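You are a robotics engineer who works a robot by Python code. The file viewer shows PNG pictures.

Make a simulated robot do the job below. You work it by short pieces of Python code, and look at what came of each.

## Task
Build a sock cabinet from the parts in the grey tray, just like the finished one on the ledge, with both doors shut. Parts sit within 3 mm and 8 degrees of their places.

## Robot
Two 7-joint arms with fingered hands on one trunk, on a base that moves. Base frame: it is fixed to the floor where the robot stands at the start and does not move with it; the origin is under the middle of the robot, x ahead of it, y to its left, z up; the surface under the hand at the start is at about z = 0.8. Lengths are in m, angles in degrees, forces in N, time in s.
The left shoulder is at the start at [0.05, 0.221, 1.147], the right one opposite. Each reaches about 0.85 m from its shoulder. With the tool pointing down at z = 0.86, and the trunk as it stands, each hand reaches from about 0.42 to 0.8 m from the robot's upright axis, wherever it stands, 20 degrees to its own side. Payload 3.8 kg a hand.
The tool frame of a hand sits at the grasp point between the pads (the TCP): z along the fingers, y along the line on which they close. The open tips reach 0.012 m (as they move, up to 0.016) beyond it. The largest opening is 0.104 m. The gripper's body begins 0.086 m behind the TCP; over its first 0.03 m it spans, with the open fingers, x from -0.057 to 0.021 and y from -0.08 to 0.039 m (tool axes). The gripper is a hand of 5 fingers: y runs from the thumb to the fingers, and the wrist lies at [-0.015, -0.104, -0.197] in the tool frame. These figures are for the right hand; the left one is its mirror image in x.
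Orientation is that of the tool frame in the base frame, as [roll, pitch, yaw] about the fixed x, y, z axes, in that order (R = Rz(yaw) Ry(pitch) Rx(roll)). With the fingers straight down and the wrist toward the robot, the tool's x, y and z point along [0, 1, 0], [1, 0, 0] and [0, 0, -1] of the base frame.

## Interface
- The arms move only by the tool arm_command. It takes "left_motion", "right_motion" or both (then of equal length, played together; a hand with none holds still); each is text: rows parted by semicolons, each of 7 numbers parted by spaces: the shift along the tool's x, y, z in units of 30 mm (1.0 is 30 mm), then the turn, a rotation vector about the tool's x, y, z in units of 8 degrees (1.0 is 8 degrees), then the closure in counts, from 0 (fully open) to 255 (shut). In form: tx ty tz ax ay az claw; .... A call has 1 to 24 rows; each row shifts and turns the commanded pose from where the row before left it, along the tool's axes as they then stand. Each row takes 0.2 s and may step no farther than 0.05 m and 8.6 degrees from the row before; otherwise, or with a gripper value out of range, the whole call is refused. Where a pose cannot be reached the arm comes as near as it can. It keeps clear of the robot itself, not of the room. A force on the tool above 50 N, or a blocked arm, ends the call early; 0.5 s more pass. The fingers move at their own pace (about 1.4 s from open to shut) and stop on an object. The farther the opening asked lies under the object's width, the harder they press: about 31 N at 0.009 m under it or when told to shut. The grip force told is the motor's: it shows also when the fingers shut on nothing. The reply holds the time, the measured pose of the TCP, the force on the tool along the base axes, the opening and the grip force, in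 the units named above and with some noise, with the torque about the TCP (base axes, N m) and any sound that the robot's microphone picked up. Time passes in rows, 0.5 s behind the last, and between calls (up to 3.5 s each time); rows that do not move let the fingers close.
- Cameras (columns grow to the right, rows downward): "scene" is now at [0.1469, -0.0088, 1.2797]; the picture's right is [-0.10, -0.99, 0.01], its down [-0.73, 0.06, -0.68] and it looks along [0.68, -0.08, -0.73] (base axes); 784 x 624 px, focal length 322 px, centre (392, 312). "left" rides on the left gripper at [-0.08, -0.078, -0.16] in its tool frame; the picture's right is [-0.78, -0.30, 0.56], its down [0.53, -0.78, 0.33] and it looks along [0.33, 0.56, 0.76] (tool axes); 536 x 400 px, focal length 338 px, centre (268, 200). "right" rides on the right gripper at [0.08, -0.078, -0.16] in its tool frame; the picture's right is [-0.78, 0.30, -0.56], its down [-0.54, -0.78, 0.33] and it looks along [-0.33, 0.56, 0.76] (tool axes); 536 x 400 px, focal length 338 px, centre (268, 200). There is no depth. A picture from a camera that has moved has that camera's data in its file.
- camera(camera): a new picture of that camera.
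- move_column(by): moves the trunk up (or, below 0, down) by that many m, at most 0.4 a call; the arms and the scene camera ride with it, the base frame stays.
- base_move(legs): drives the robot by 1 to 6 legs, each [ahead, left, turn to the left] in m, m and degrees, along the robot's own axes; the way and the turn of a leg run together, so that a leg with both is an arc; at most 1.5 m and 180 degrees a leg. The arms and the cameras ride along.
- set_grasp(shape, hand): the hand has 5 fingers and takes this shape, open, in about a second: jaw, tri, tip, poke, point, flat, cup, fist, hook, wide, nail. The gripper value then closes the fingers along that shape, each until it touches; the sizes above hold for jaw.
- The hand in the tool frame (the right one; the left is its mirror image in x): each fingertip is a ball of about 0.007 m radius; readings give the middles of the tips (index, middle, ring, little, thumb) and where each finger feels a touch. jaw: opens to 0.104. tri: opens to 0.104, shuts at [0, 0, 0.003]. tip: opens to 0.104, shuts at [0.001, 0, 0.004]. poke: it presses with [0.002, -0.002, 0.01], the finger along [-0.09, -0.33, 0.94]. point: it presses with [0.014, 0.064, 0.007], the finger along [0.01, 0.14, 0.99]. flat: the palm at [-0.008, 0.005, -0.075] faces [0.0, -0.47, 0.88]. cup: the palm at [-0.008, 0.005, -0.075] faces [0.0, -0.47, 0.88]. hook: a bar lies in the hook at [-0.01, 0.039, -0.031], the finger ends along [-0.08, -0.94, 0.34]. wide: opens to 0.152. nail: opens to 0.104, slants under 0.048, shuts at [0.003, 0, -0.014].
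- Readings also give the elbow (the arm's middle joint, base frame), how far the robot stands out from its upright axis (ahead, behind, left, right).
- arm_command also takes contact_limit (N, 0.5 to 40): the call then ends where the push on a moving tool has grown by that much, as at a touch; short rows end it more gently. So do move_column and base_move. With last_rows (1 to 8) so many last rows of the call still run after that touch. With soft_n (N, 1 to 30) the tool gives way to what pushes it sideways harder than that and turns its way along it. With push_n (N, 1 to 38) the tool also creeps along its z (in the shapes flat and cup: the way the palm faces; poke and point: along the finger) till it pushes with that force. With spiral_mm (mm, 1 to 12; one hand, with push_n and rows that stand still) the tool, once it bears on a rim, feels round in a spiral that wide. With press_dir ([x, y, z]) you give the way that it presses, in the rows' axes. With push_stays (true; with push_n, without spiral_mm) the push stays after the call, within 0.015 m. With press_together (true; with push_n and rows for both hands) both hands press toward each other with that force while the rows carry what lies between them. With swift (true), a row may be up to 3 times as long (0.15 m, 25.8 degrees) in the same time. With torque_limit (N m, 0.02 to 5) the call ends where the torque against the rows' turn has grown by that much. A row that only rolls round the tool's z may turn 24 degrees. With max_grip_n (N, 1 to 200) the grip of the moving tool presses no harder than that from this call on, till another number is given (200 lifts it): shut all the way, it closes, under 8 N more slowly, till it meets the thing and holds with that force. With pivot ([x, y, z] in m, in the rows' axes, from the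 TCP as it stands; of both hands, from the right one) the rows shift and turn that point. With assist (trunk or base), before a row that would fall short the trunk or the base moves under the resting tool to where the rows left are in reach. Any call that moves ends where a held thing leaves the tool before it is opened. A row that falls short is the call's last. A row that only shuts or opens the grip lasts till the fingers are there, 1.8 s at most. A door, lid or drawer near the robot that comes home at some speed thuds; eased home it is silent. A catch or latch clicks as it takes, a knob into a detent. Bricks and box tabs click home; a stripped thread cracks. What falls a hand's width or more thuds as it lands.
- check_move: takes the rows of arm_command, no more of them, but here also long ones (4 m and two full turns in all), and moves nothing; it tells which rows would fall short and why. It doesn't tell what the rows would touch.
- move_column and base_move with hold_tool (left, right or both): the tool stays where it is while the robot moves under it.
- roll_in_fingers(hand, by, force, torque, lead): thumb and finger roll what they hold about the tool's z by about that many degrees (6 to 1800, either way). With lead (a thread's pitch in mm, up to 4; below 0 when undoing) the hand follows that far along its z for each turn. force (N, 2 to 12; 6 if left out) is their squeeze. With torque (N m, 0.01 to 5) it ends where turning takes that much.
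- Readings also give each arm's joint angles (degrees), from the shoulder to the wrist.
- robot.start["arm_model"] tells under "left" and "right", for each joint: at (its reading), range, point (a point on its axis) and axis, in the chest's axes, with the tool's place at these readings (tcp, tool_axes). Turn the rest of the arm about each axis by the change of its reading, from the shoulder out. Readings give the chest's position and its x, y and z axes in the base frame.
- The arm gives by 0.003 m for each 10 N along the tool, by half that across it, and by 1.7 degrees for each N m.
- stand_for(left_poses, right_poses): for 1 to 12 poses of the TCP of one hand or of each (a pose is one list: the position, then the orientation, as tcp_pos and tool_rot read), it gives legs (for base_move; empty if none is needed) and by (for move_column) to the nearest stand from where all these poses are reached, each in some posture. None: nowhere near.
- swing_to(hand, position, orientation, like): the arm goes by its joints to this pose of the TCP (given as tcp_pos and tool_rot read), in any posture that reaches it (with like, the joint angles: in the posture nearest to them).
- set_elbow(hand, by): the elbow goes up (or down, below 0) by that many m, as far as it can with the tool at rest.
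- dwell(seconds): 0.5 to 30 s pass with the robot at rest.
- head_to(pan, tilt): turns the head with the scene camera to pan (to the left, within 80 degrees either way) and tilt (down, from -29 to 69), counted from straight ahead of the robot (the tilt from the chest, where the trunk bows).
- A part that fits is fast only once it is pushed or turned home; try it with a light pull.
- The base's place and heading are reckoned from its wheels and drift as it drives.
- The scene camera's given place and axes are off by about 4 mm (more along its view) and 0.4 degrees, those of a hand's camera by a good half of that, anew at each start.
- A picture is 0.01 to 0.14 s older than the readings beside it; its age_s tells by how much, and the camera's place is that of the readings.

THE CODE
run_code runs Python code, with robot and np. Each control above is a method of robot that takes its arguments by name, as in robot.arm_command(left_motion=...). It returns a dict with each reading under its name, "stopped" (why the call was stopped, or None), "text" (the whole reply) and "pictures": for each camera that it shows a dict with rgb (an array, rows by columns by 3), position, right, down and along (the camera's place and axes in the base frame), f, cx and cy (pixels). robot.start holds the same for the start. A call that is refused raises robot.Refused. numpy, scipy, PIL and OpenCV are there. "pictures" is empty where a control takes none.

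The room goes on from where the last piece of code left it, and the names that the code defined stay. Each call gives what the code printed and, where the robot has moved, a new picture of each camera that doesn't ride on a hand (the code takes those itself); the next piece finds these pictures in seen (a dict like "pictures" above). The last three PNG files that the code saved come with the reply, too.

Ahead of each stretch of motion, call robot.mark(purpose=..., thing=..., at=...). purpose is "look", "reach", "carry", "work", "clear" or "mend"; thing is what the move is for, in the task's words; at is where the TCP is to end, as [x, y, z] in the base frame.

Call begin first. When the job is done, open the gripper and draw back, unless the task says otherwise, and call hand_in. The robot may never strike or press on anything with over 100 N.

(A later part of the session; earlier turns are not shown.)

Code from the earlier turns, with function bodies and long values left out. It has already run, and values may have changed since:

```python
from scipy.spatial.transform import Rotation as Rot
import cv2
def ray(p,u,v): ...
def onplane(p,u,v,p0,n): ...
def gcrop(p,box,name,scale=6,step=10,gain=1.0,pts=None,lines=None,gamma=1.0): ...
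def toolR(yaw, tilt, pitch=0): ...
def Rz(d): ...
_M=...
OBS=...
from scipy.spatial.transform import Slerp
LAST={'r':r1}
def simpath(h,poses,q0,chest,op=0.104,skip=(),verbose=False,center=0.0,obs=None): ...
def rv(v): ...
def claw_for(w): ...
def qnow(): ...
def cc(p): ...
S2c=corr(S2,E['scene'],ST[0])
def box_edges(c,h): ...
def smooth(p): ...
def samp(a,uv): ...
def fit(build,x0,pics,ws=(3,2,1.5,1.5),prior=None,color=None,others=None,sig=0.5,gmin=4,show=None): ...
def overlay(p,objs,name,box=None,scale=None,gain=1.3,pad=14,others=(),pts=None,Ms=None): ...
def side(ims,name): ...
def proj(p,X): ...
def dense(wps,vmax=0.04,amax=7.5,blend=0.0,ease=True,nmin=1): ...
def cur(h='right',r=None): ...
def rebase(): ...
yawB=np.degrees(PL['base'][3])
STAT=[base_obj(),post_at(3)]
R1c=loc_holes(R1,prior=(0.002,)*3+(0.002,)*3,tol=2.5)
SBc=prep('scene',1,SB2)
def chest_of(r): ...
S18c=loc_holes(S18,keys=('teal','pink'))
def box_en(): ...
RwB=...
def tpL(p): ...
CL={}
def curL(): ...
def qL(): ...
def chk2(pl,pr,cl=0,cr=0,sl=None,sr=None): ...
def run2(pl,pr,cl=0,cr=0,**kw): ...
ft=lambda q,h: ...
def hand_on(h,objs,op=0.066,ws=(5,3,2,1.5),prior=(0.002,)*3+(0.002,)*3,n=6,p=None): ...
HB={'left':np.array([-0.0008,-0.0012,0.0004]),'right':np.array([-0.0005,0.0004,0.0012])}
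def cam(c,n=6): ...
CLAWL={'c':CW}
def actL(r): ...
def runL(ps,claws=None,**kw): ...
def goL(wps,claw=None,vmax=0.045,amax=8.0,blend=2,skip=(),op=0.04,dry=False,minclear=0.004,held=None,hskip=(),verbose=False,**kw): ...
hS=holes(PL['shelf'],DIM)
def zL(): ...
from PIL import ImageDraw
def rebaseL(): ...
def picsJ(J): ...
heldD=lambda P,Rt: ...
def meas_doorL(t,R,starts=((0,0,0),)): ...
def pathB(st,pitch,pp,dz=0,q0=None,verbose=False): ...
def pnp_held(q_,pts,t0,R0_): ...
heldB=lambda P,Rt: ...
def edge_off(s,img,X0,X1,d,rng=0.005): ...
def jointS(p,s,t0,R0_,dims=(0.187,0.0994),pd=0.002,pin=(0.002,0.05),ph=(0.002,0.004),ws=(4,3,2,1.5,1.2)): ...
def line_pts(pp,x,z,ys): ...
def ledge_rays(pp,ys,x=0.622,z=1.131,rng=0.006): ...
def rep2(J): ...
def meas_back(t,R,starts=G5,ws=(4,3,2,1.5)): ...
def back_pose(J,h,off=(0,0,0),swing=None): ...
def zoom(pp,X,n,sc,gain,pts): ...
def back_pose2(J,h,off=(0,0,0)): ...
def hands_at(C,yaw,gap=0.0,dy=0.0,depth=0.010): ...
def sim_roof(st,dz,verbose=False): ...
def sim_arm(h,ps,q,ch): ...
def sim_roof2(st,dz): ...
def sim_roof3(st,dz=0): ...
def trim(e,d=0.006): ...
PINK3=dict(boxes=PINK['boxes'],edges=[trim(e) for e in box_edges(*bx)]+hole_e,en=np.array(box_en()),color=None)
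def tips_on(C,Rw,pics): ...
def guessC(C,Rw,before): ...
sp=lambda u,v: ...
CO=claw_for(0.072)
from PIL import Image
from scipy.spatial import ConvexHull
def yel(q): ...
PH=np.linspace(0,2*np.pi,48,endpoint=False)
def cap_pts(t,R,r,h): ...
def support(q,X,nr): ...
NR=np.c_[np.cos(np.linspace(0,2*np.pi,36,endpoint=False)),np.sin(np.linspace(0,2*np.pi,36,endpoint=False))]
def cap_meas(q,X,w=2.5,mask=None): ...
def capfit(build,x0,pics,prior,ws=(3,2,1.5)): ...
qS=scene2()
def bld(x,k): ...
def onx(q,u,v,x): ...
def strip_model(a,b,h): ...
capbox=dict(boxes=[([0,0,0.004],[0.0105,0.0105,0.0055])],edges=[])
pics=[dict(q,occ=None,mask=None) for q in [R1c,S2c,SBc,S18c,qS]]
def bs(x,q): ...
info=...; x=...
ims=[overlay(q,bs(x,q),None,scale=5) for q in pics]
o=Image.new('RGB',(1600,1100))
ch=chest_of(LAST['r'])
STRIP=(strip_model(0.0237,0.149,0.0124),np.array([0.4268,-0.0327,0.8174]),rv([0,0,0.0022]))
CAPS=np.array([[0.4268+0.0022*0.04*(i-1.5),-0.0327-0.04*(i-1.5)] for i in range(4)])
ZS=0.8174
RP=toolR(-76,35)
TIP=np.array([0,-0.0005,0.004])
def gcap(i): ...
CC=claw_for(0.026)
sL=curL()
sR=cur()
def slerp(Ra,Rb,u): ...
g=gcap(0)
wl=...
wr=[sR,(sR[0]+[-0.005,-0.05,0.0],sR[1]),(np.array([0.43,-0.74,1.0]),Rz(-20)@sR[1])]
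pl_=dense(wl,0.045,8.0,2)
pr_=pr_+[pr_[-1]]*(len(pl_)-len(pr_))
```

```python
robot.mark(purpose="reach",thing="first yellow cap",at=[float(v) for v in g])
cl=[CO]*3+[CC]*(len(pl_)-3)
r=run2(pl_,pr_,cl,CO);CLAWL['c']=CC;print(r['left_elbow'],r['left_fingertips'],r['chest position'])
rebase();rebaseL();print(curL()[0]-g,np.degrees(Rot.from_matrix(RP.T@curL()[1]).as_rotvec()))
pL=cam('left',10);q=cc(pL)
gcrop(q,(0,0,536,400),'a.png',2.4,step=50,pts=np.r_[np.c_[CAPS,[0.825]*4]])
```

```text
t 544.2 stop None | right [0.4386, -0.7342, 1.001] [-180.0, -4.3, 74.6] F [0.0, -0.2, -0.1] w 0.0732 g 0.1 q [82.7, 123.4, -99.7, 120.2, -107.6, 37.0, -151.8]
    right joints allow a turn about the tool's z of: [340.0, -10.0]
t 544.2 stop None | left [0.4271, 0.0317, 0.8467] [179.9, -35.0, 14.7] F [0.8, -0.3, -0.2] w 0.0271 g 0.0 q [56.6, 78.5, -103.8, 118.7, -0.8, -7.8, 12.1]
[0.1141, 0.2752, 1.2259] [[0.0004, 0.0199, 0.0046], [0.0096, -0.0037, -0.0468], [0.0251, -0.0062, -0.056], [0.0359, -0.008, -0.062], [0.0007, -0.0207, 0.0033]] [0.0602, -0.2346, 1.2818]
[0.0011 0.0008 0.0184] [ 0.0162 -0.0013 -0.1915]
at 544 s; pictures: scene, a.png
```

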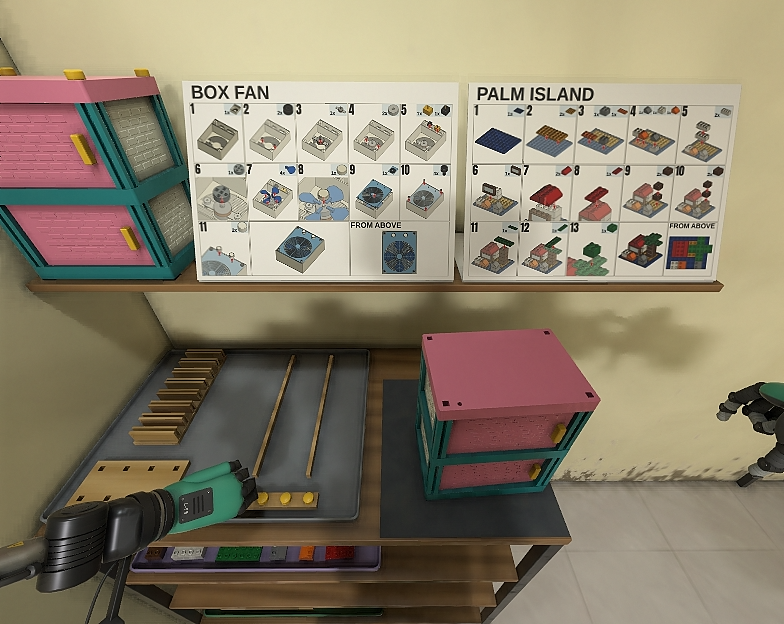

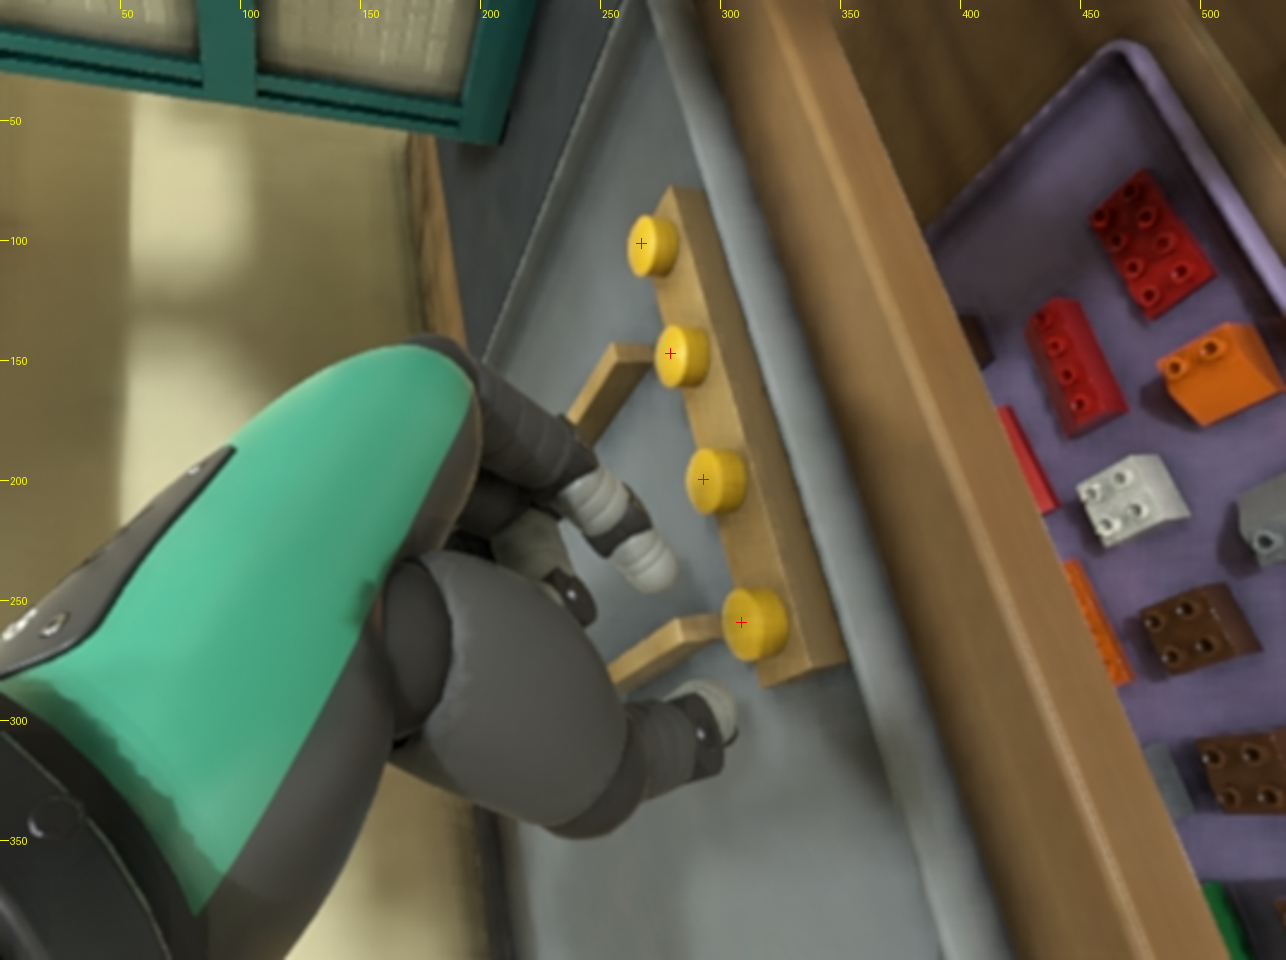

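```python
def cap_pts(t,R,r=0.0093,h=0.0075,dome=0.002):
    c=np.c_[np.cos(PH),np.sin(PH),0*PH];return t+np.r_[c*r,c*r+[0,0,h],c[::2]*r*0.8+[0,0,h+dome*0.6],c[::4]*r*0.4+[0,0,h+dome*0.92]]@R.T
def cap_meas(q,X,w=2.5,mask=None):
    uv=proj(q,X);S=uv@NR.T;i=S.argmax(0);P0=uv[i];s=np.arange(-w-1,w+1.01,0.25)
    pts=P0[:,None]+s[None,:,None]*NR[:,None];A=samp(smooth(q),pts)
    Yc=A[...,0]+A[...,1]-2*A[...,2]
    g=(Yc[:,:-4]-Yc[:,4:]);s2=s[2:-2];sc=g*np.exp(-0.5*(s2/w)**2);j=sc.argmax(1);ii=np.arange(len(j))
    W=np.clip(g,0,None)**2*np.exp(-0.5*((s2[None]-s2[j][:,None])/0.7)**2);off=(W*s2).sum(1)/(W.sum(1)+1e-12)
    Hh,Wd=q['rgb'].shape[:2];ok=(g[ii,j]>12)&(Yc[:,:4].mean(1)>90)&(P0[:,0]>3)&(P0[:,0]<Wd-3)&(P0[:,1]>3)&(P0[:,1]<Hh-3)
    if q.get('cmask') is not None: ok&=~q['cmask'][np.clip(P0[:,1].astype(int),0,Hh-1),np.clip(P0[:,0].astype(int),0,Wd-1)]
    return S.max(0)+off,ok,P0+off[:,None]*NR
def draw_caps(q,Xs,Ms,box,sc,name=None,pts=None,gain=1.2):
    im=gcrop(q,box,None,sc,gain=gain,pts=pts,step=20);d=ImageDraw.Draw(im)
    for X in Xs:
        uv=proj(q,X);hh=uv[ConvexHull(uv).vertices];hh=(np.r_[hh,hh[:1]]-box[:2])*sc;d.line([tuple(t) for t in hh],fill=(255,0,0))
    for m,ok,P in Ms:
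        for u,v in (P[ok]-box[:2])*sc: d.rectangle([u-1,v-1,u+1,v+1],fill=(0,0,255))
    if name: im.save(name)
    return im
q=hand_on('left',[STRIP]+[(capbox,np.r_[c,0.818],np.eye(3)) for c in CAPS][:0],op=0.026,ws=(5,3,2,1.5),p=pL,prior=(0.003,)*3+(0.002,)*3)
def bld(x,k): return [cap_pts(np.r_[CAPS[i],ZS]+x[:3],np.eye(3),x[3],x[4],x[5]) for i in range(4)]
x,sd,Ms=capfit(bld,np.r_[0,0,0,0.0093,0.0075,0.002],[q],[0.003]*3+[0.002,0.003,0.001],ws=(4,3,2,1.5));print((x*1000).round(2),(sd*1000).round(2))
a=draw_caps(q,bld(x,0),Ms[0],(230,70,370,320),4.5,pts=ft(q,'left'));b=overlay(q,[STRIP],None,box=(230,70,370,320),scale=4.5)
side([a,b],'a.png');print(q['tool'][0]-g)
```

```text
left delta [-0.5  0.2  1.1] [ 0.02  0.01 -0.03] 260 0.13
[-0.04  0.64  0.37  8.21  8.14  1.67] [0.29 0.15 0.24 0.1  0.27 0.37]
[0.0006 0.001  0.0195]
at 544 s; pictures: a.png
```

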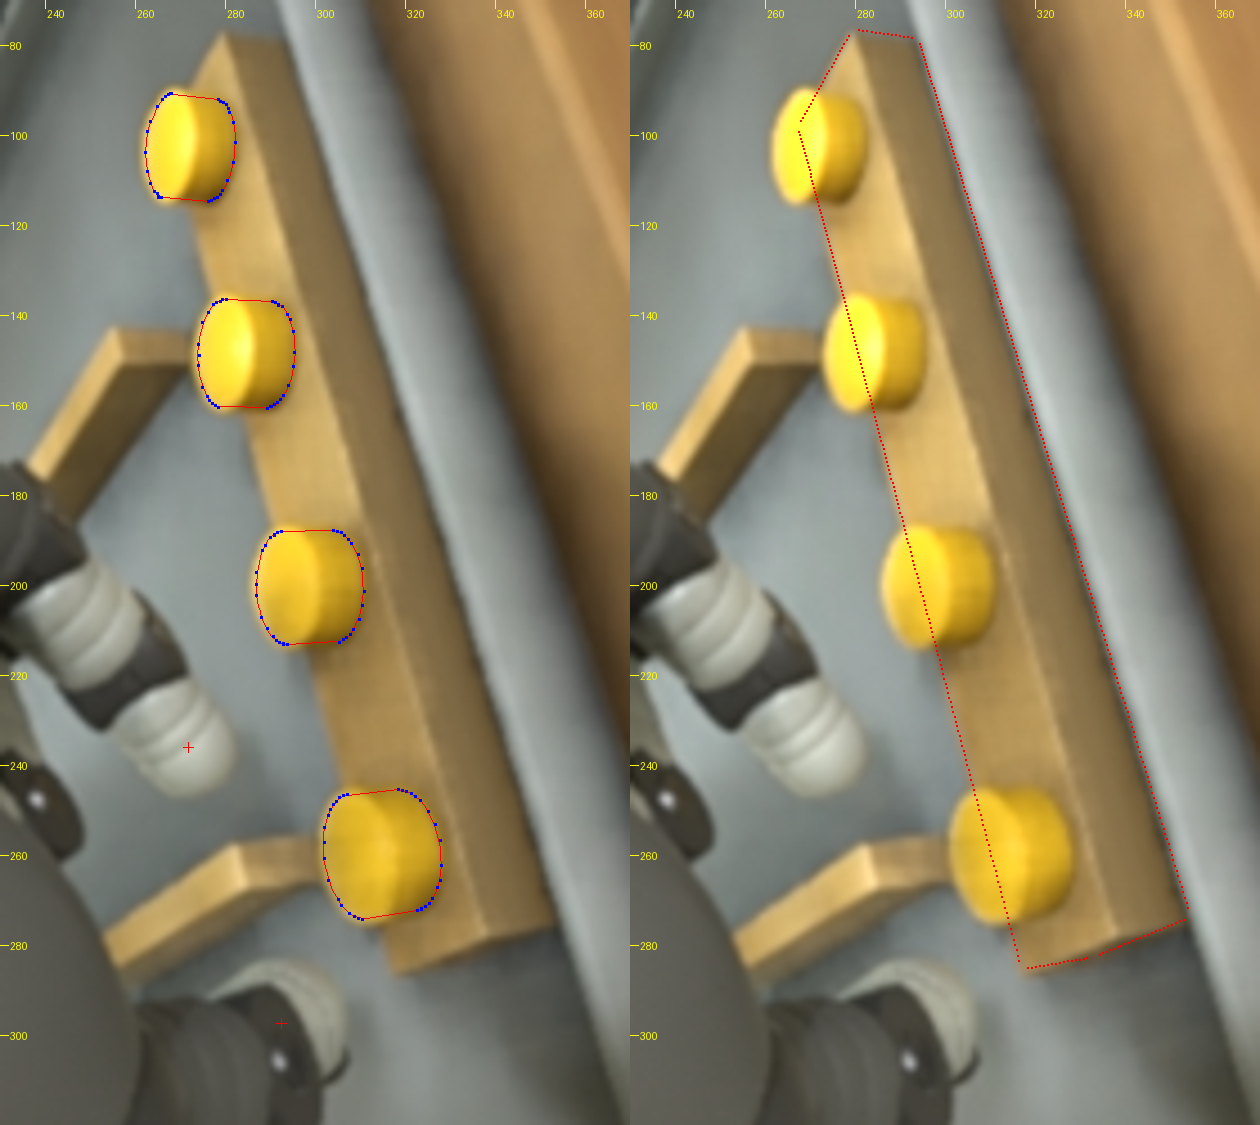

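```python
CAPS=CAPS+[0,0.0006];g=gcap(0)
def pinch_cap(g,q,force=6):
    CL['p'],CL['R']=q['tool'][0].copy(),q['tool'][1].copy();h0=CL['p'][2]-g[2]
    r=runL(dense([curL(),(g+[0,0,h0-0.007],RP,0.007),(g,RP,0.005)],blend=0,ease=False),contact_limit=2.0)
    print('z-g',zL()-g[2])
    return r
r=pinch_cap(g,q)
pL=cam('left',10);q=hand_on('left',[STRIP],op=0.026,ws=(4,3,2,1.5),p=pL,prior=(0.003,)*3+(0.002,)*3);print(q['tool'][0]-g)
if r['stopped'] is None and np.abs(q['tool'][0]-g).max()<0.0015:
    r=runL([curL()]*3,255,max_grip_n=6);print(r['left_fingertips'])
    pL=cam('left',10);q=hand_on('left',[STRIP],op=0.018,ws=(4,3,2,1.5),p=pL,prior=(0.003,)*3+(0.002,)*3);print(q['tool'][0]-g)
draw_caps(q,[cap_pts(np.r_[CAPS[i],ZS],np.eye(3),0.0088,0.008) for i in range(4)],[],(200,150,370,340),6,'a.png',pts=ft(q,'left'))
```

```text
t 545.8 stop stopped in row 4 (left hand): the force on the tool changed by as much as was asked; the commanded pose now lies on the row's line, as far along as the tool got | left [0.4255, 0.0312, 0.8276] [-179.7, -35.2, 14.4] F [-0.8, 0.2, 1.2] w 0.026 g 0.1 q [48.8, 76.5, -97.7, 116.0, -7.0, -7.8, 16.2]
    left_touch: [[-0.0037, 0.021, 0.0118], -, -, -, -]
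z-g 0.00011911523012841929
left delta [-3.1  1.   1.6] [ 0.1  -0.   -0.08] 199 0.23
[-0.0038  0.0005  0.0018]
at 546 s; pictures: scene, a.png
```

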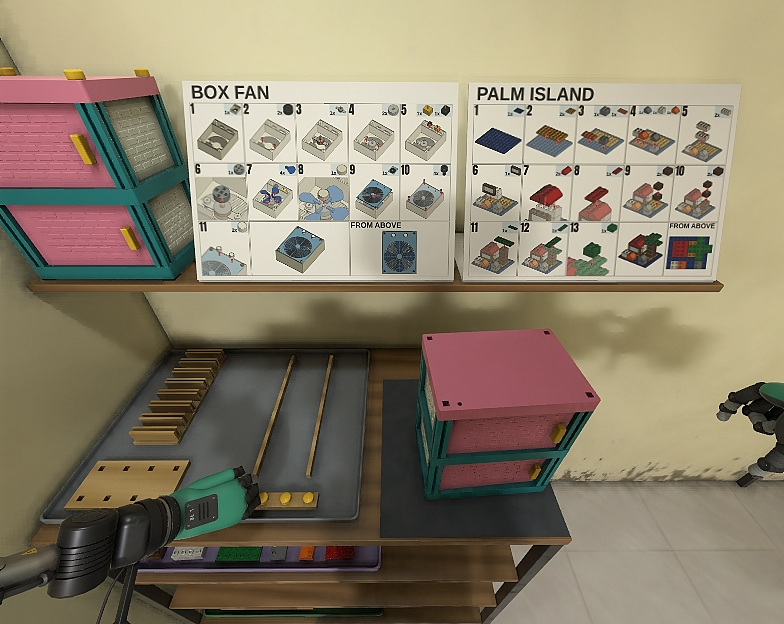

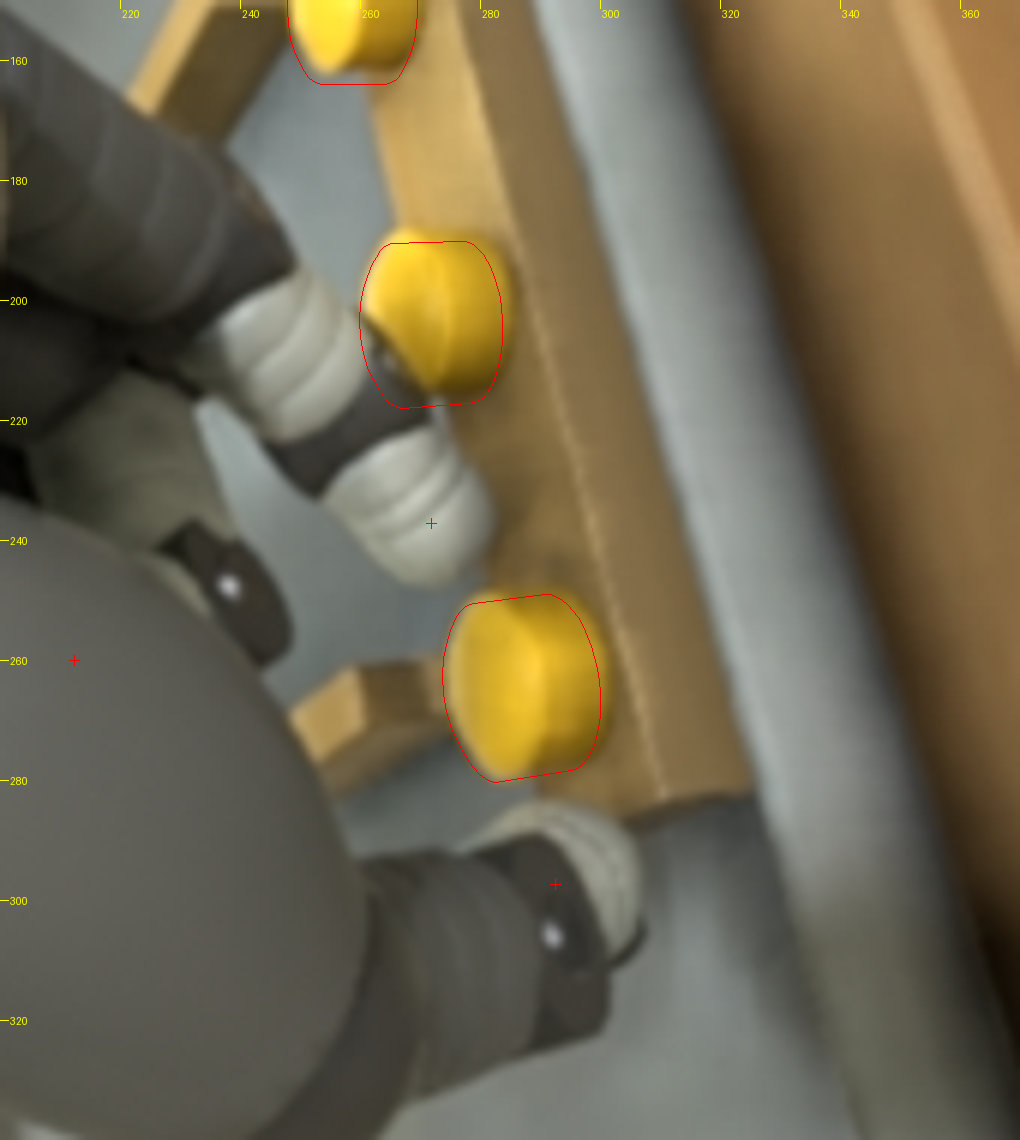

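```python
CR_,CH_,CD_=0.0083,0.0081,0.0017
LEFT=[0,1,2,3]
def loc_caps(p=None,show='a.png',ws=(4,3,2,1.5)):
    p=p or cam('left',10);q=cc(p);q['_sm']=smooth(p);P,R=tpL(p);d0=HB['left']*0+HBS
    def bld(x,k): return [cap_pts(np.r_[CAPS[i],ZS+0.0004]-x[:3],np.eye(3),CR_,CH_,CD_) for i in LEFT]
    x,sd,Ms=capfit(bld,d0,[q],[0.001]*3,ws=ws)
    q2=dict(q,position=np.array(q['position'])+x);q2['tool']=(P+x,R)
    print('caps delta',(x*1000).round(1),(sd*1000).round(1),[int(m[1].sum()) for m in Ms[0]])
    if show: draw_caps(q2,bld(np.zeros(3),0),Ms[0],(200,150,370,340),5,show,pts=ft(q2,'left')[[0,4]])
    return q2
HBS=np.array([-0.0005,0.0002,0.0011])
q=loc_caps(pL);print(q['tool'][0]-g,ft(q,'left')[[0,4]].mean(0)-np.r_[CAPS[0],ZS])
```

```text
caps delta [0.2 0.7 1.4] [0.3 0.1 0.2] [36, 28, 36, 36]
[-0.0005  0.0002  0.0016] [-0.0003  0.0007  0.0092]
at 546 s; pictures: a.png
```

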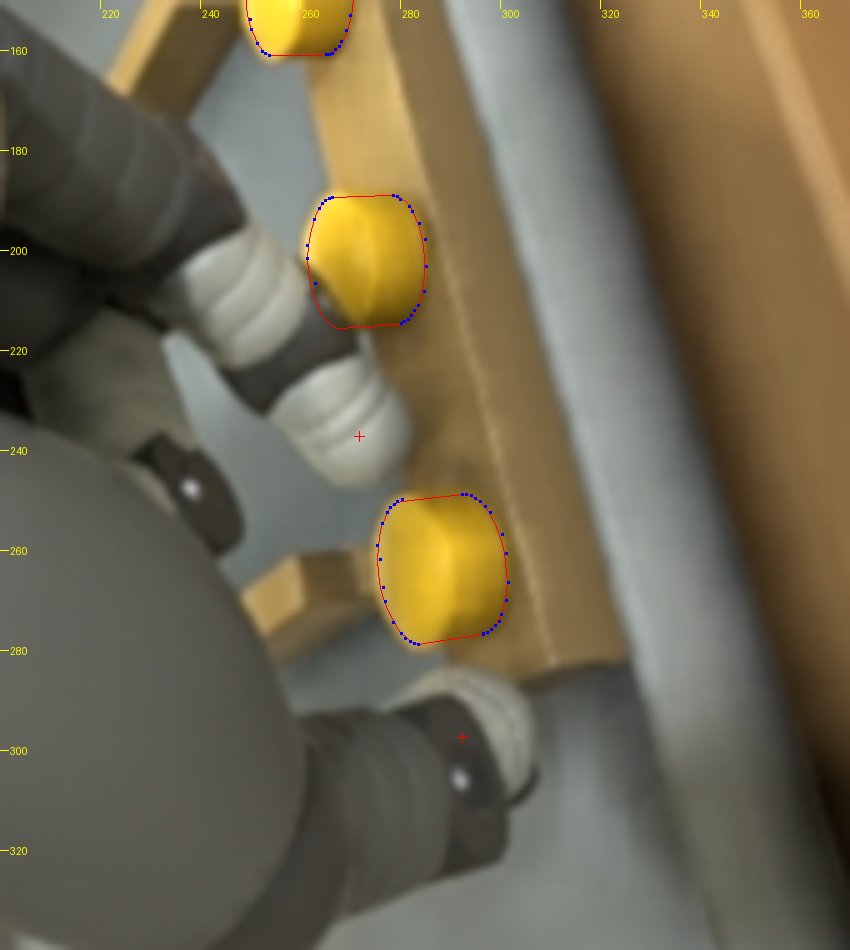

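```python
P,R=q['tool'];CL['p'],CL['R']=P.copy(),R.copy()
ax=np.cross(RP[:,1],[0,0,1]);RP=rv(ax/np.linalg.norm(ax)*np.radians(1.5))@RP
print('tip heights',(RP@[0,0.017,0.0046])[2],(RP@[0,-0.017,0.0034])[2])
g=gcap(0)+[0,0,0.0009]
r=runL([(g,RP)]*4,255,max_grip_n=6);print(r['left_fingertips'])
q=loc_caps(show='b.png');print(q['tool'][0]-g)
```

```text
tip heights -0.0033218000489402435 -0.003229170681797299
t 547.1 stop None | left [0.4256, 0.0307, 0.8276] [177.8, -35.1, 15.6] F [0.6, -0.7, 2.8] w 0.0124 g 5.5 q [41.1, 76.8, -89.8, 114.9, -11.6, -4.6, 20.1]
    left_mean force: [0.42, -0.51, 2.86] | left_touch: [[-0.002, 0.0099, 0.0064], -, -, -, [0.0001, -0.0097, 0.0041]]
[[-0.0007, 0.0128, 0.0038], [0.0087, -0.0029, -0.0518], [0.025, -0.0071, -0.06], [0.036, -0.0074, -0.0663], [0.0003, -0.0155, 0.002]]
caps delta [0.  0.7 0.9] [0.3 0.2 0.2] [25, 36, 36, 36]
[-0.0001 -0.0008  0.0005]
at 547 s; pictures: scene, b.png
```

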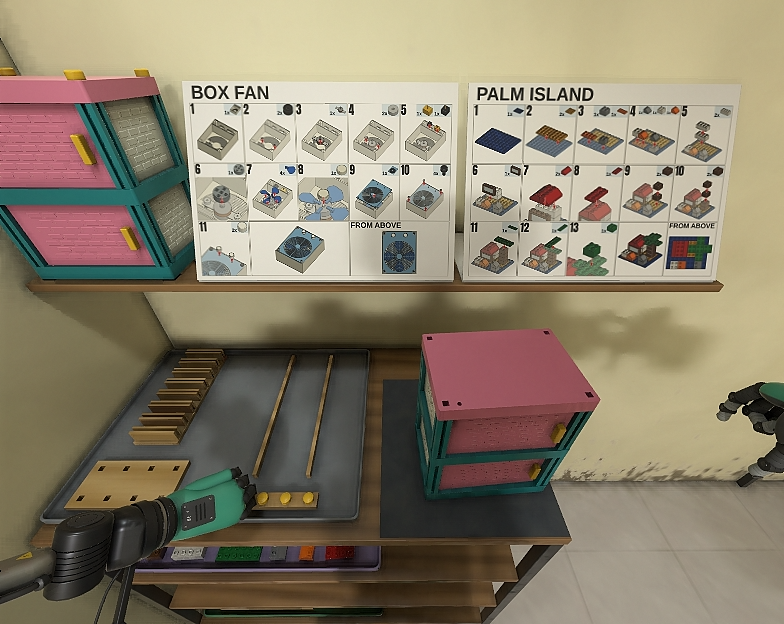

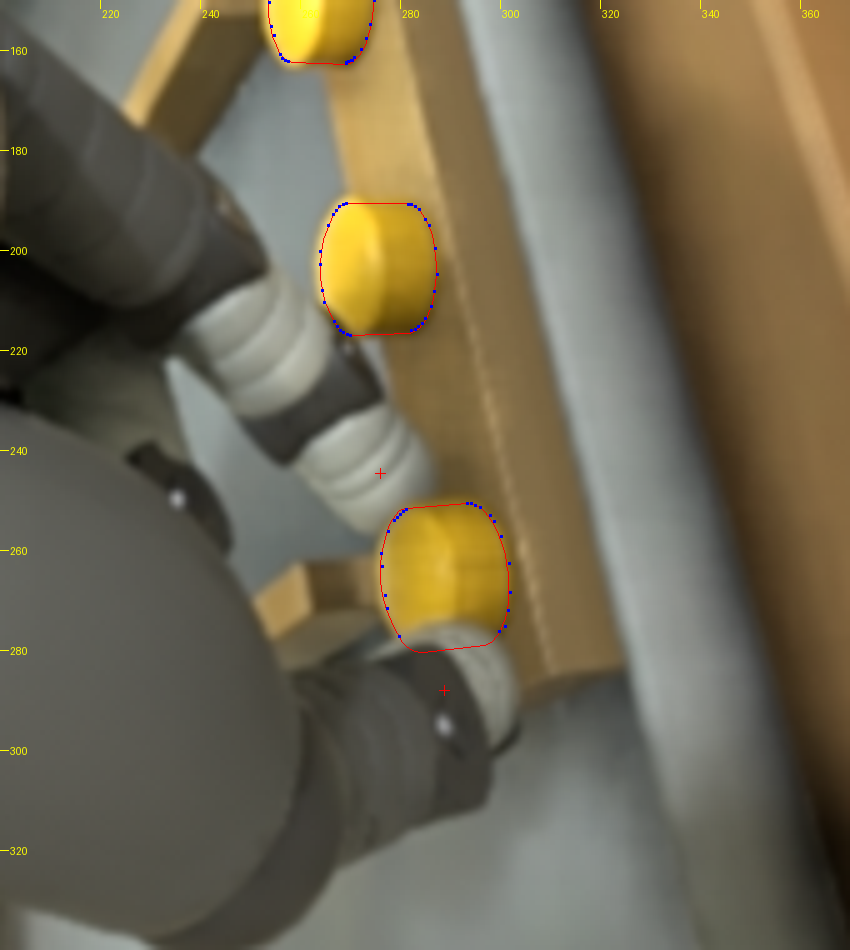

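```python
robot.mark(purpose="carry",thing="first yellow cap",at=[float(v) for v in g+[0,0,0.025]])
r=runL([(g+[0,0,z],RP) for z in (0.002,0.0045,0.007)],255);print(r['left_fingertips'])
LEFT=[1,2,3]
q=loc_caps(show=None);print(q['tool'][0]-g)
draw_caps(q,[cap_pts(np.r_[CAPS[0],ZS+0.0004],np.eye(3),CR_,CH_,CD_)],[],(230,210,330,320),9,'b.png',pts=ft(q,'left')[[0,4]])
```

```text
t 548.1 stop None | left [0.4256, 0.0318, 0.8335] [177.8, -35.0, 15.7] F [0.3, 0.4, -0.1] w 0.0115 g 2.8 q [44.5, 77.7, -92.8, 116.0, -9.6, -5.0, 19.0]
    left_touch: [[-0.0005, 0.0079, 0.0047], -, -, -, [-0.001, -0.01, 0.0049]]
[[0.0, 0.0125, 0.0056], [0.0079, -0.0032, -0.055], [0.0251, -0.0056, -0.062], [0.0373, -0.0069, -0.0667], [0.0003, -0.0155, 0.002]]
caps delta [0.1 0.9 0.8] [0.4 0.3 0.2] [36, 36, 36]
[-0.0009  0.0007  0.0064]
at 548 s; pictures: scene, b.png
```

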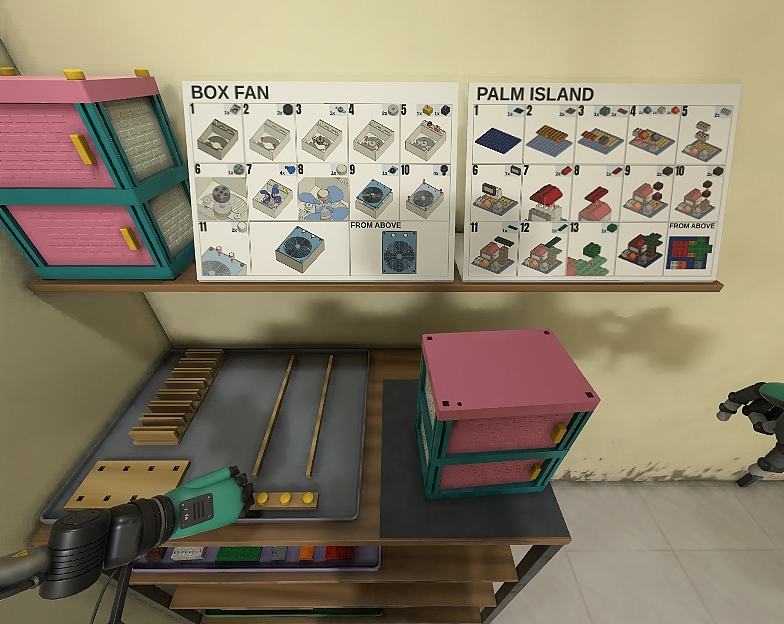

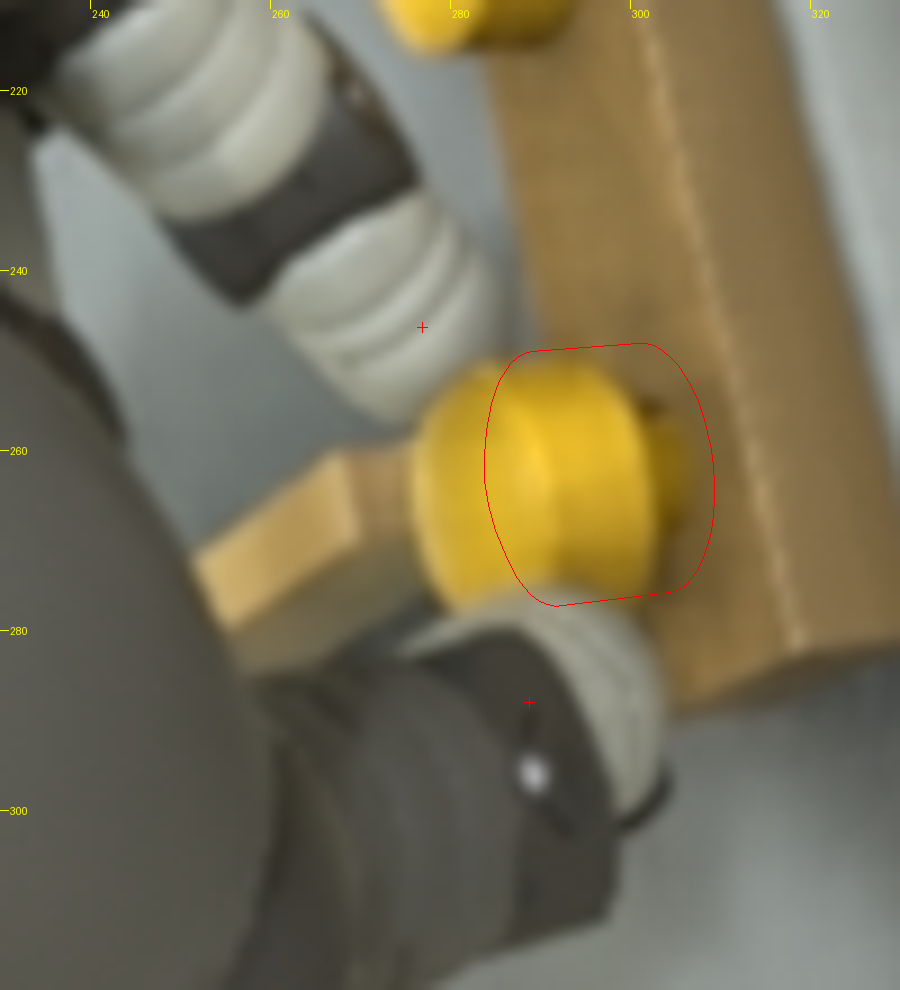

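```python
def cap_inhand(p=None,x0=None,ws=(4,3,2,1.5),show=None,prior=(0.002,)*3+(0.08,0.08)):
    p=p or cam('left',10);q=cc(p);q['_sm']=smooth(p);P,R=tpL(p)
    # finger occlusion: thumb covers the near side
    m=np.zeros((400,536),np.uint8);cv2.circle(m,(290,289),17,1,-1);q['cmask']=m>0
    def pose(x): return tC0+x[:3],RC0@rv([x[3],x[4],0])
    def bld(x,k):
        t,Rc=pose(x);return [cap_pts(P+R@(t-Rc@[0,0,0.008]),R@Rc,CR_,CH_,CD_)]
    x,sd,Ms=capfit(bld,np.zeros(5),[q],prior,ws=ws);t,Rc=pose(x)
    print('cap in hand: shift (cap axes, mm)',(RC0.T@x[:3]*1000).round(1),'tilt',np.degrees(x[3:]).round(1),'sd',(sd[:3]*1000).round(1),np.degrees(sd[3:]).round(1),int(Ms[0][0][1].sum()))
    im=draw_caps(q,bld(x,0),Ms[0],(250,225,330,305),9,show)
    return t-Rc@[0,0,0.008],Rc,q,im
RC0=RP.T.copy();tC0=RP.T@(np.r_[CAPS[0],ZS+0.0004+0.008]-(g+[-0.0001,-0.0008,0.0005]))
pA=cam('left',10);_,_,_,i1=cap_inhand(pA)
r=robot.dwell(seconds=5);actL(r)
pB=cam('left',10);_,_,_,i2=cap_inhand(pB);side([i1,i2],'a.png')
```

```text
cap in hand: shift (cap axes, mm) [-0.1  0.2 -0.9] tilt [ 0.6 -0.3] sd [0.7 0.8 1.6] [2.5 2.9] 24
t 553.1 stop None | left [0.4259, 0.0318, 0.8337] [177.8, -35.1, 15.6] F [-0.1, -0.3, -0.6] w 0.0114 g 3.4 q [44.5, 77.6, -92.8, 116.0, -9.6, -4.9, 19.0]
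    left_mean force: [0.0, -0.49, -0.23] | left_touch: [[-0.0002, 0.0084, 0.0049], -, -, -, [-0.0003, -0.01, 0.0049]]
cap in hand: shift (cap axes, mm) [-0.1  0.3 -1. ] tilt [0.6 0.5] sd [0.7 0.8 1.6] [2.4 2.8] 23
at 553 s; pictures: scene, a.png
```

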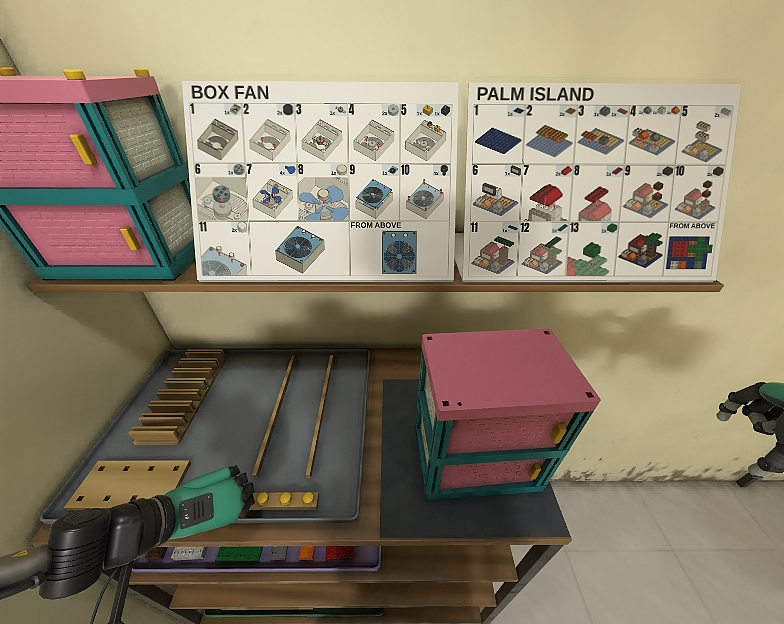

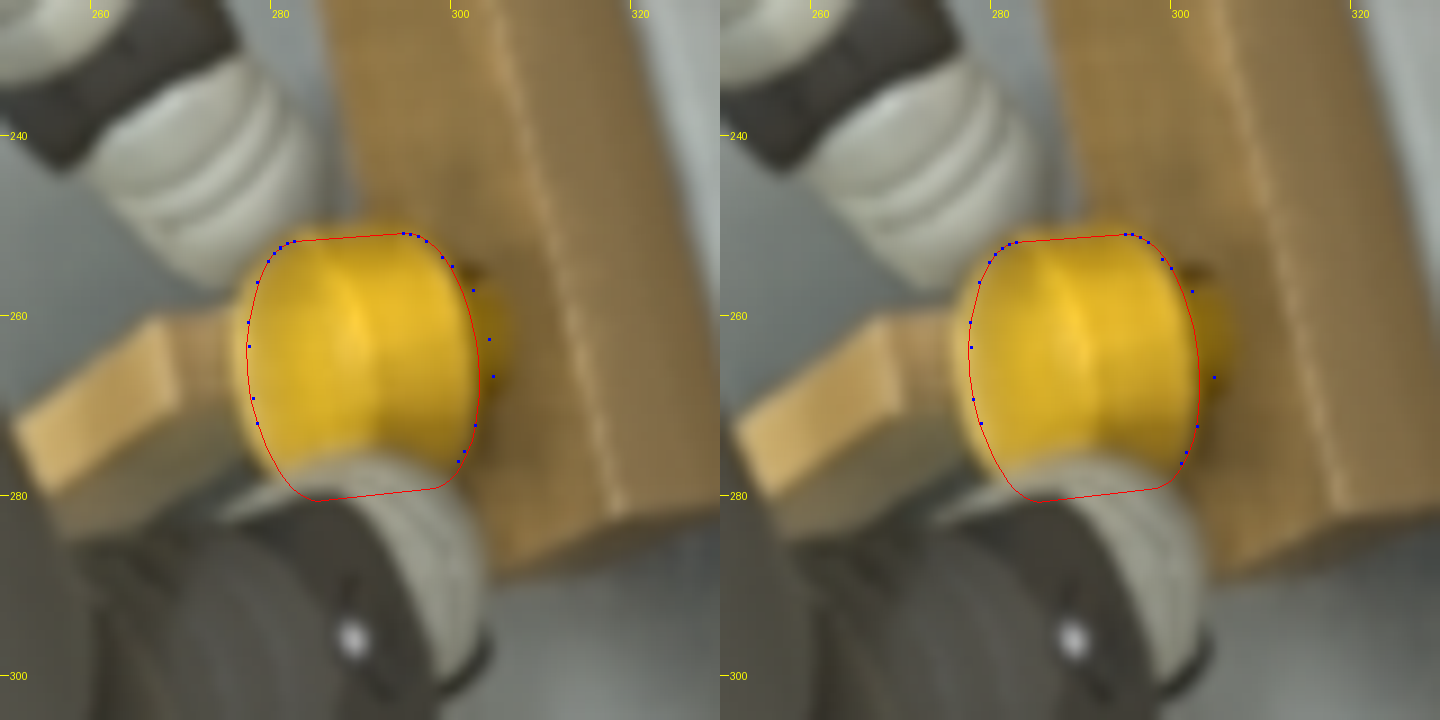

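```python
ZR=1.0716;ROOF=(PINK3,np.array([0.5118,-0.4036,ZR]),RwB)
tH,RH,_,_=cap_inhand(pB);RH=RC0.copy();tH=tC0+RC0@[0,0.0002,-0.001-0.008]
RQ=Rz(yawB-0.1)@RP
def heldC(P,Rt): return np.array([np.r_[P+Rt@(tH+RH@[0,0,z]),rr] for z,rr in ((0.004,0.01),(-0.007,0.006))])
def hover_pose(j,h): return np.r_[hS[j][:2],ZR+h]-RQ@tH
def carry_cap(j,name,h=0.018,dry=False):
    rebaseL();CL['p']=CL['p']+HBS;P,R=curL();Ph=hover_pose(j,h)
    robot.mark(purpose="carry",thing=name,at=[float(v) for v in hover_pose(j,0)])
    top=max(Ph[2]+0.018,1.118)
    wps=[(np.r_[P[:2],ZS+0.038],R,0.008),(np.array([P[0]+0.003,P[1]*0.8-0.03,0.93]),R,0.035),(np.array([0.437,-0.205,top]),RQ,0.04)]
    if j!=0: wps+=[(np.r_[Ph[:2]+0.25*(np.array([0.44,-0.25])-Ph[:2]),top],RQ,0.035)]
    wps+=[(Ph+[0,0.006,0.014],RQ,0.028),(Ph,RQ,0.012)]
    return goL(wps,255,vmax=0.04,blend=2,op=0.016,skip=('caps','table'),held=heldC,hskip=('runners',),dry=dry,minclear=0.002)
ps=carry_cap(0,"first yellow cap",dry=True);print(np.round([p_ for p_,_ in ps],3))
```

```text
cap in hand: shift (cap axes, mm) [-0.1  0.3 -1. ] tilt [0.6 0.5] sd [0.7 0.8 1.6] [2.4 2.8] 23
rows 19 {'wallL': 0.019, 'runners': 0.026, 'peg0_1': 0.029, 'roof': 0.015} ('err', np.float64(0.0037), 'margin', 0, array([ 92.,  20., -92., 128.,  40., -71.,  28.])) held {'peg0_1': 0.016, 'roof': 0.005} left hand would fall short: row 10 (row 10: joint 4 at its end (1 is at the shoulder); short by 0.01 m and 0.0 degrees; another posture of the arm reaches the last pose; with assist the robot looks for a place from which the rows are in reach)
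[[ 0.423  0.027  0.837]
 [ 0.423  0.027  0.843]
 [ 0.423  0.026  0.852]
 [ 0.424  0.02   0.87 ]
 [ 0.425  0.006  0.898]
 [ 0.426 -0.011  0.928]
 [ 0.428 -0.036  0.956]
 [ 0.429 -0.064  0.983]
 [ 0.431 -0.092  1.011]
 [ 0.432 -0.12   1.038]
 [ 0.434 -0.148  1.065]
 [ 0.435 -0.176  1.092]
 [ 0.437 -0.204  1.112]
 [ 0.438 -0.232  1.119]
 [ 0.438 -0.259  1.118]
 [ 0.439 -0.286  1.116]
 [ 0.439 -0.304  1.111]
 [ 0.439 -0.31   1.105]
 [ 0.439 -0.312  1.102]]
at 553 s; pictures: scene
```

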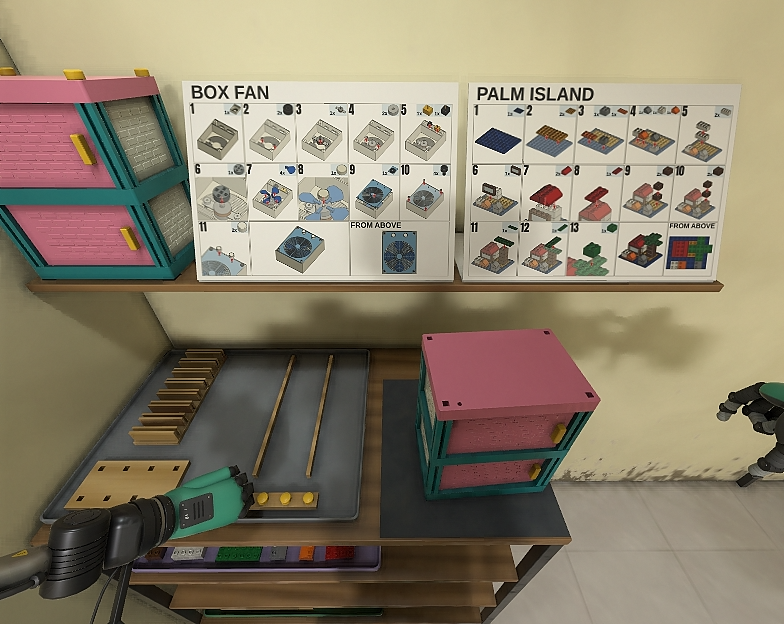

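```python
def carry_cap(j,name,h=0.018,dry=False):
    rebaseL();CL['p']=CL['p']+HBS;P,R=curL();Ph=hover_pose(j,h)
    robot.mark(purpose="carry",thing=name,at=[float(v) for v in hover_pose(j,0)])
    top=max(Ph[2]+0.018,1.118)
    wps=[(np.r_[P[:2],ZS+0.038],R,0.008),(np.array([0.462,P[1]*0.6-0.06,0.945]),R,0.035),(np.array([0.475,-0.21,top]),RQ,0.04)]
    if j!=0: wps+=[(np.r_[Ph[:2]+0.25*(np.array([0.47,-0.25])-Ph[:2]),top],RQ,0.035)]
    wps+=[(Ph+[0.002,0.006,0.014],RQ,0.028),(Ph,RQ,0.012)]
    return goL(wps,255,vmax=0.04,blend=2,op=0.016,skip=('caps','table'),held=heldC,hskip=('runners',),dry=dry,minclear=0.002)
ps=carry_cap(0,"first yellow cap",dry=True)
```

```text
rows 19 {'wallL': 0.023, 'runners': 0.026, 'peg0_1': 0.029, 'roof': 0.015} ('err', np.float64(0.0), 'margin', 7, array([100.,  19., -98., 128.,  43., -66.,  33.])) held {'peg0_1': 0.016, 'roof': 0.005} every row is in reach
at 553 s; pictures: scene
```

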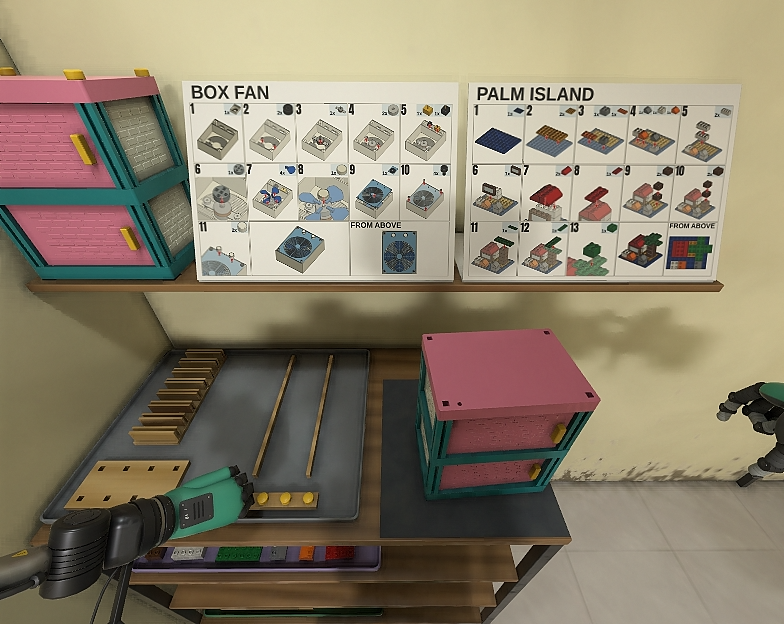

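```python
r=carry_cap(0,"first yellow cap",h=0.021)
pL=cam('left',10)
q=hand_on('left',[ROOF]+STAT[9:18],op=0.016,p=pL);print(q['tool'][0]-hover_pose(0,0))
t1,R1_,_,im=cap_inhand(pL)
side([overlay(q,[ROOF],None,box=(0,0,536,400),scale=1.8,gain=1,pts=[np.r_[hS[0][:2],ZR]]),gcrop(q,(255,225,355,325),None,7.2,gain=1.2,pts=[np.r_[hS[0][:2],ZR]])],'a.png')
```

```text
t 557.2 stop None | left [0.4443, -0.3083, 1.1017] [178.3, -34.8, 19.1] F [0.2, 0.0, 0.4] w 0.0105 g 3.2 q [100.5, 19.0, -98.1, 127.4, 43.2, -65.8, 33.3]
    left_touch: [[0.0001, 0.007, 0.0053], -, -, -, [-0.0016, -0.0097, 0.0055]]
left delta [-1.3  1.5  0.9] [-0.02 -0.11 -0.03] 1587 0.25
[ 0.001  -0.0017  0.0173]
cap in hand: shift (cap axes, mm) [ 0.2  0.8 -0.6] tilt [1.5 1.6] sd [0.7 0.8 1.6] [2.7 2.6] 20
at 557 s; pictures: scene, a.png
```

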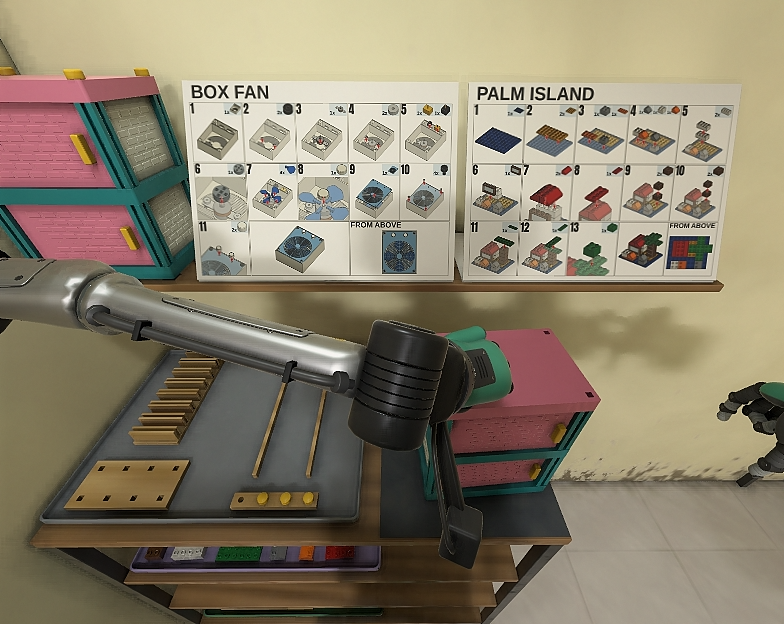

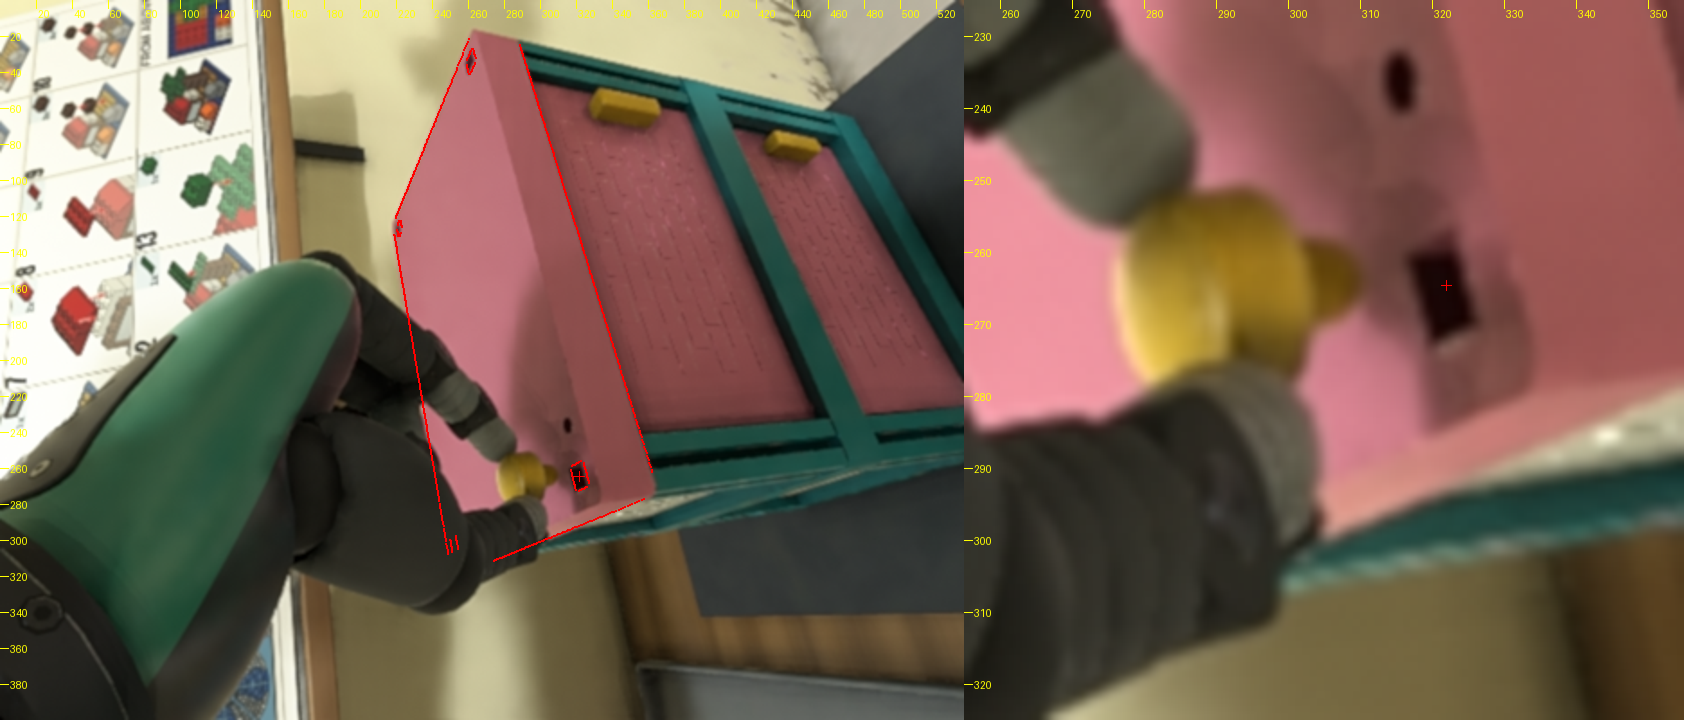

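```python
def stem_pts(t,R,rs=0.0038,L=0.008):
    c=np.c_[np.cos(PH),np.sin(PH),0*PH]*rs;return t+np.r_[c,c-[0,0,L]]@R.T
def cap_view(q,t,Rc,j,name='a.png',L=0.008):
    P,R=q['tool'];T_,Rw=P+R@t,R@Rc
    sq_=np.r_[hS[j][:2],ZR]+np.array([[a,b,0] for a,b in((1,1),(1,-1),(-1,-1),(-1,1))])*0.0043@RwB.T
    im=draw_caps(q,[cap_pts(T_,Rw,0.0089,CH_,CD_),stem_pts(T_,Rw,L=L),sq_],[],(265,235,340,300),12,name)
    e=T_-Rw[:,2]*L-np.r_[hS[j][:2],ZR];print('stem end - hole (mm)',(e*1000).round(1),'axis',np.degrees(Rw[:2,2]).round(1));return e
e=cap_view(q,t1,R1_,0)
```

```text
stem end - hole (mm) [ 0.6 -0.6  9.7] axis [ 1.9 -1.6]
at 557 s; pictures: a.png
```

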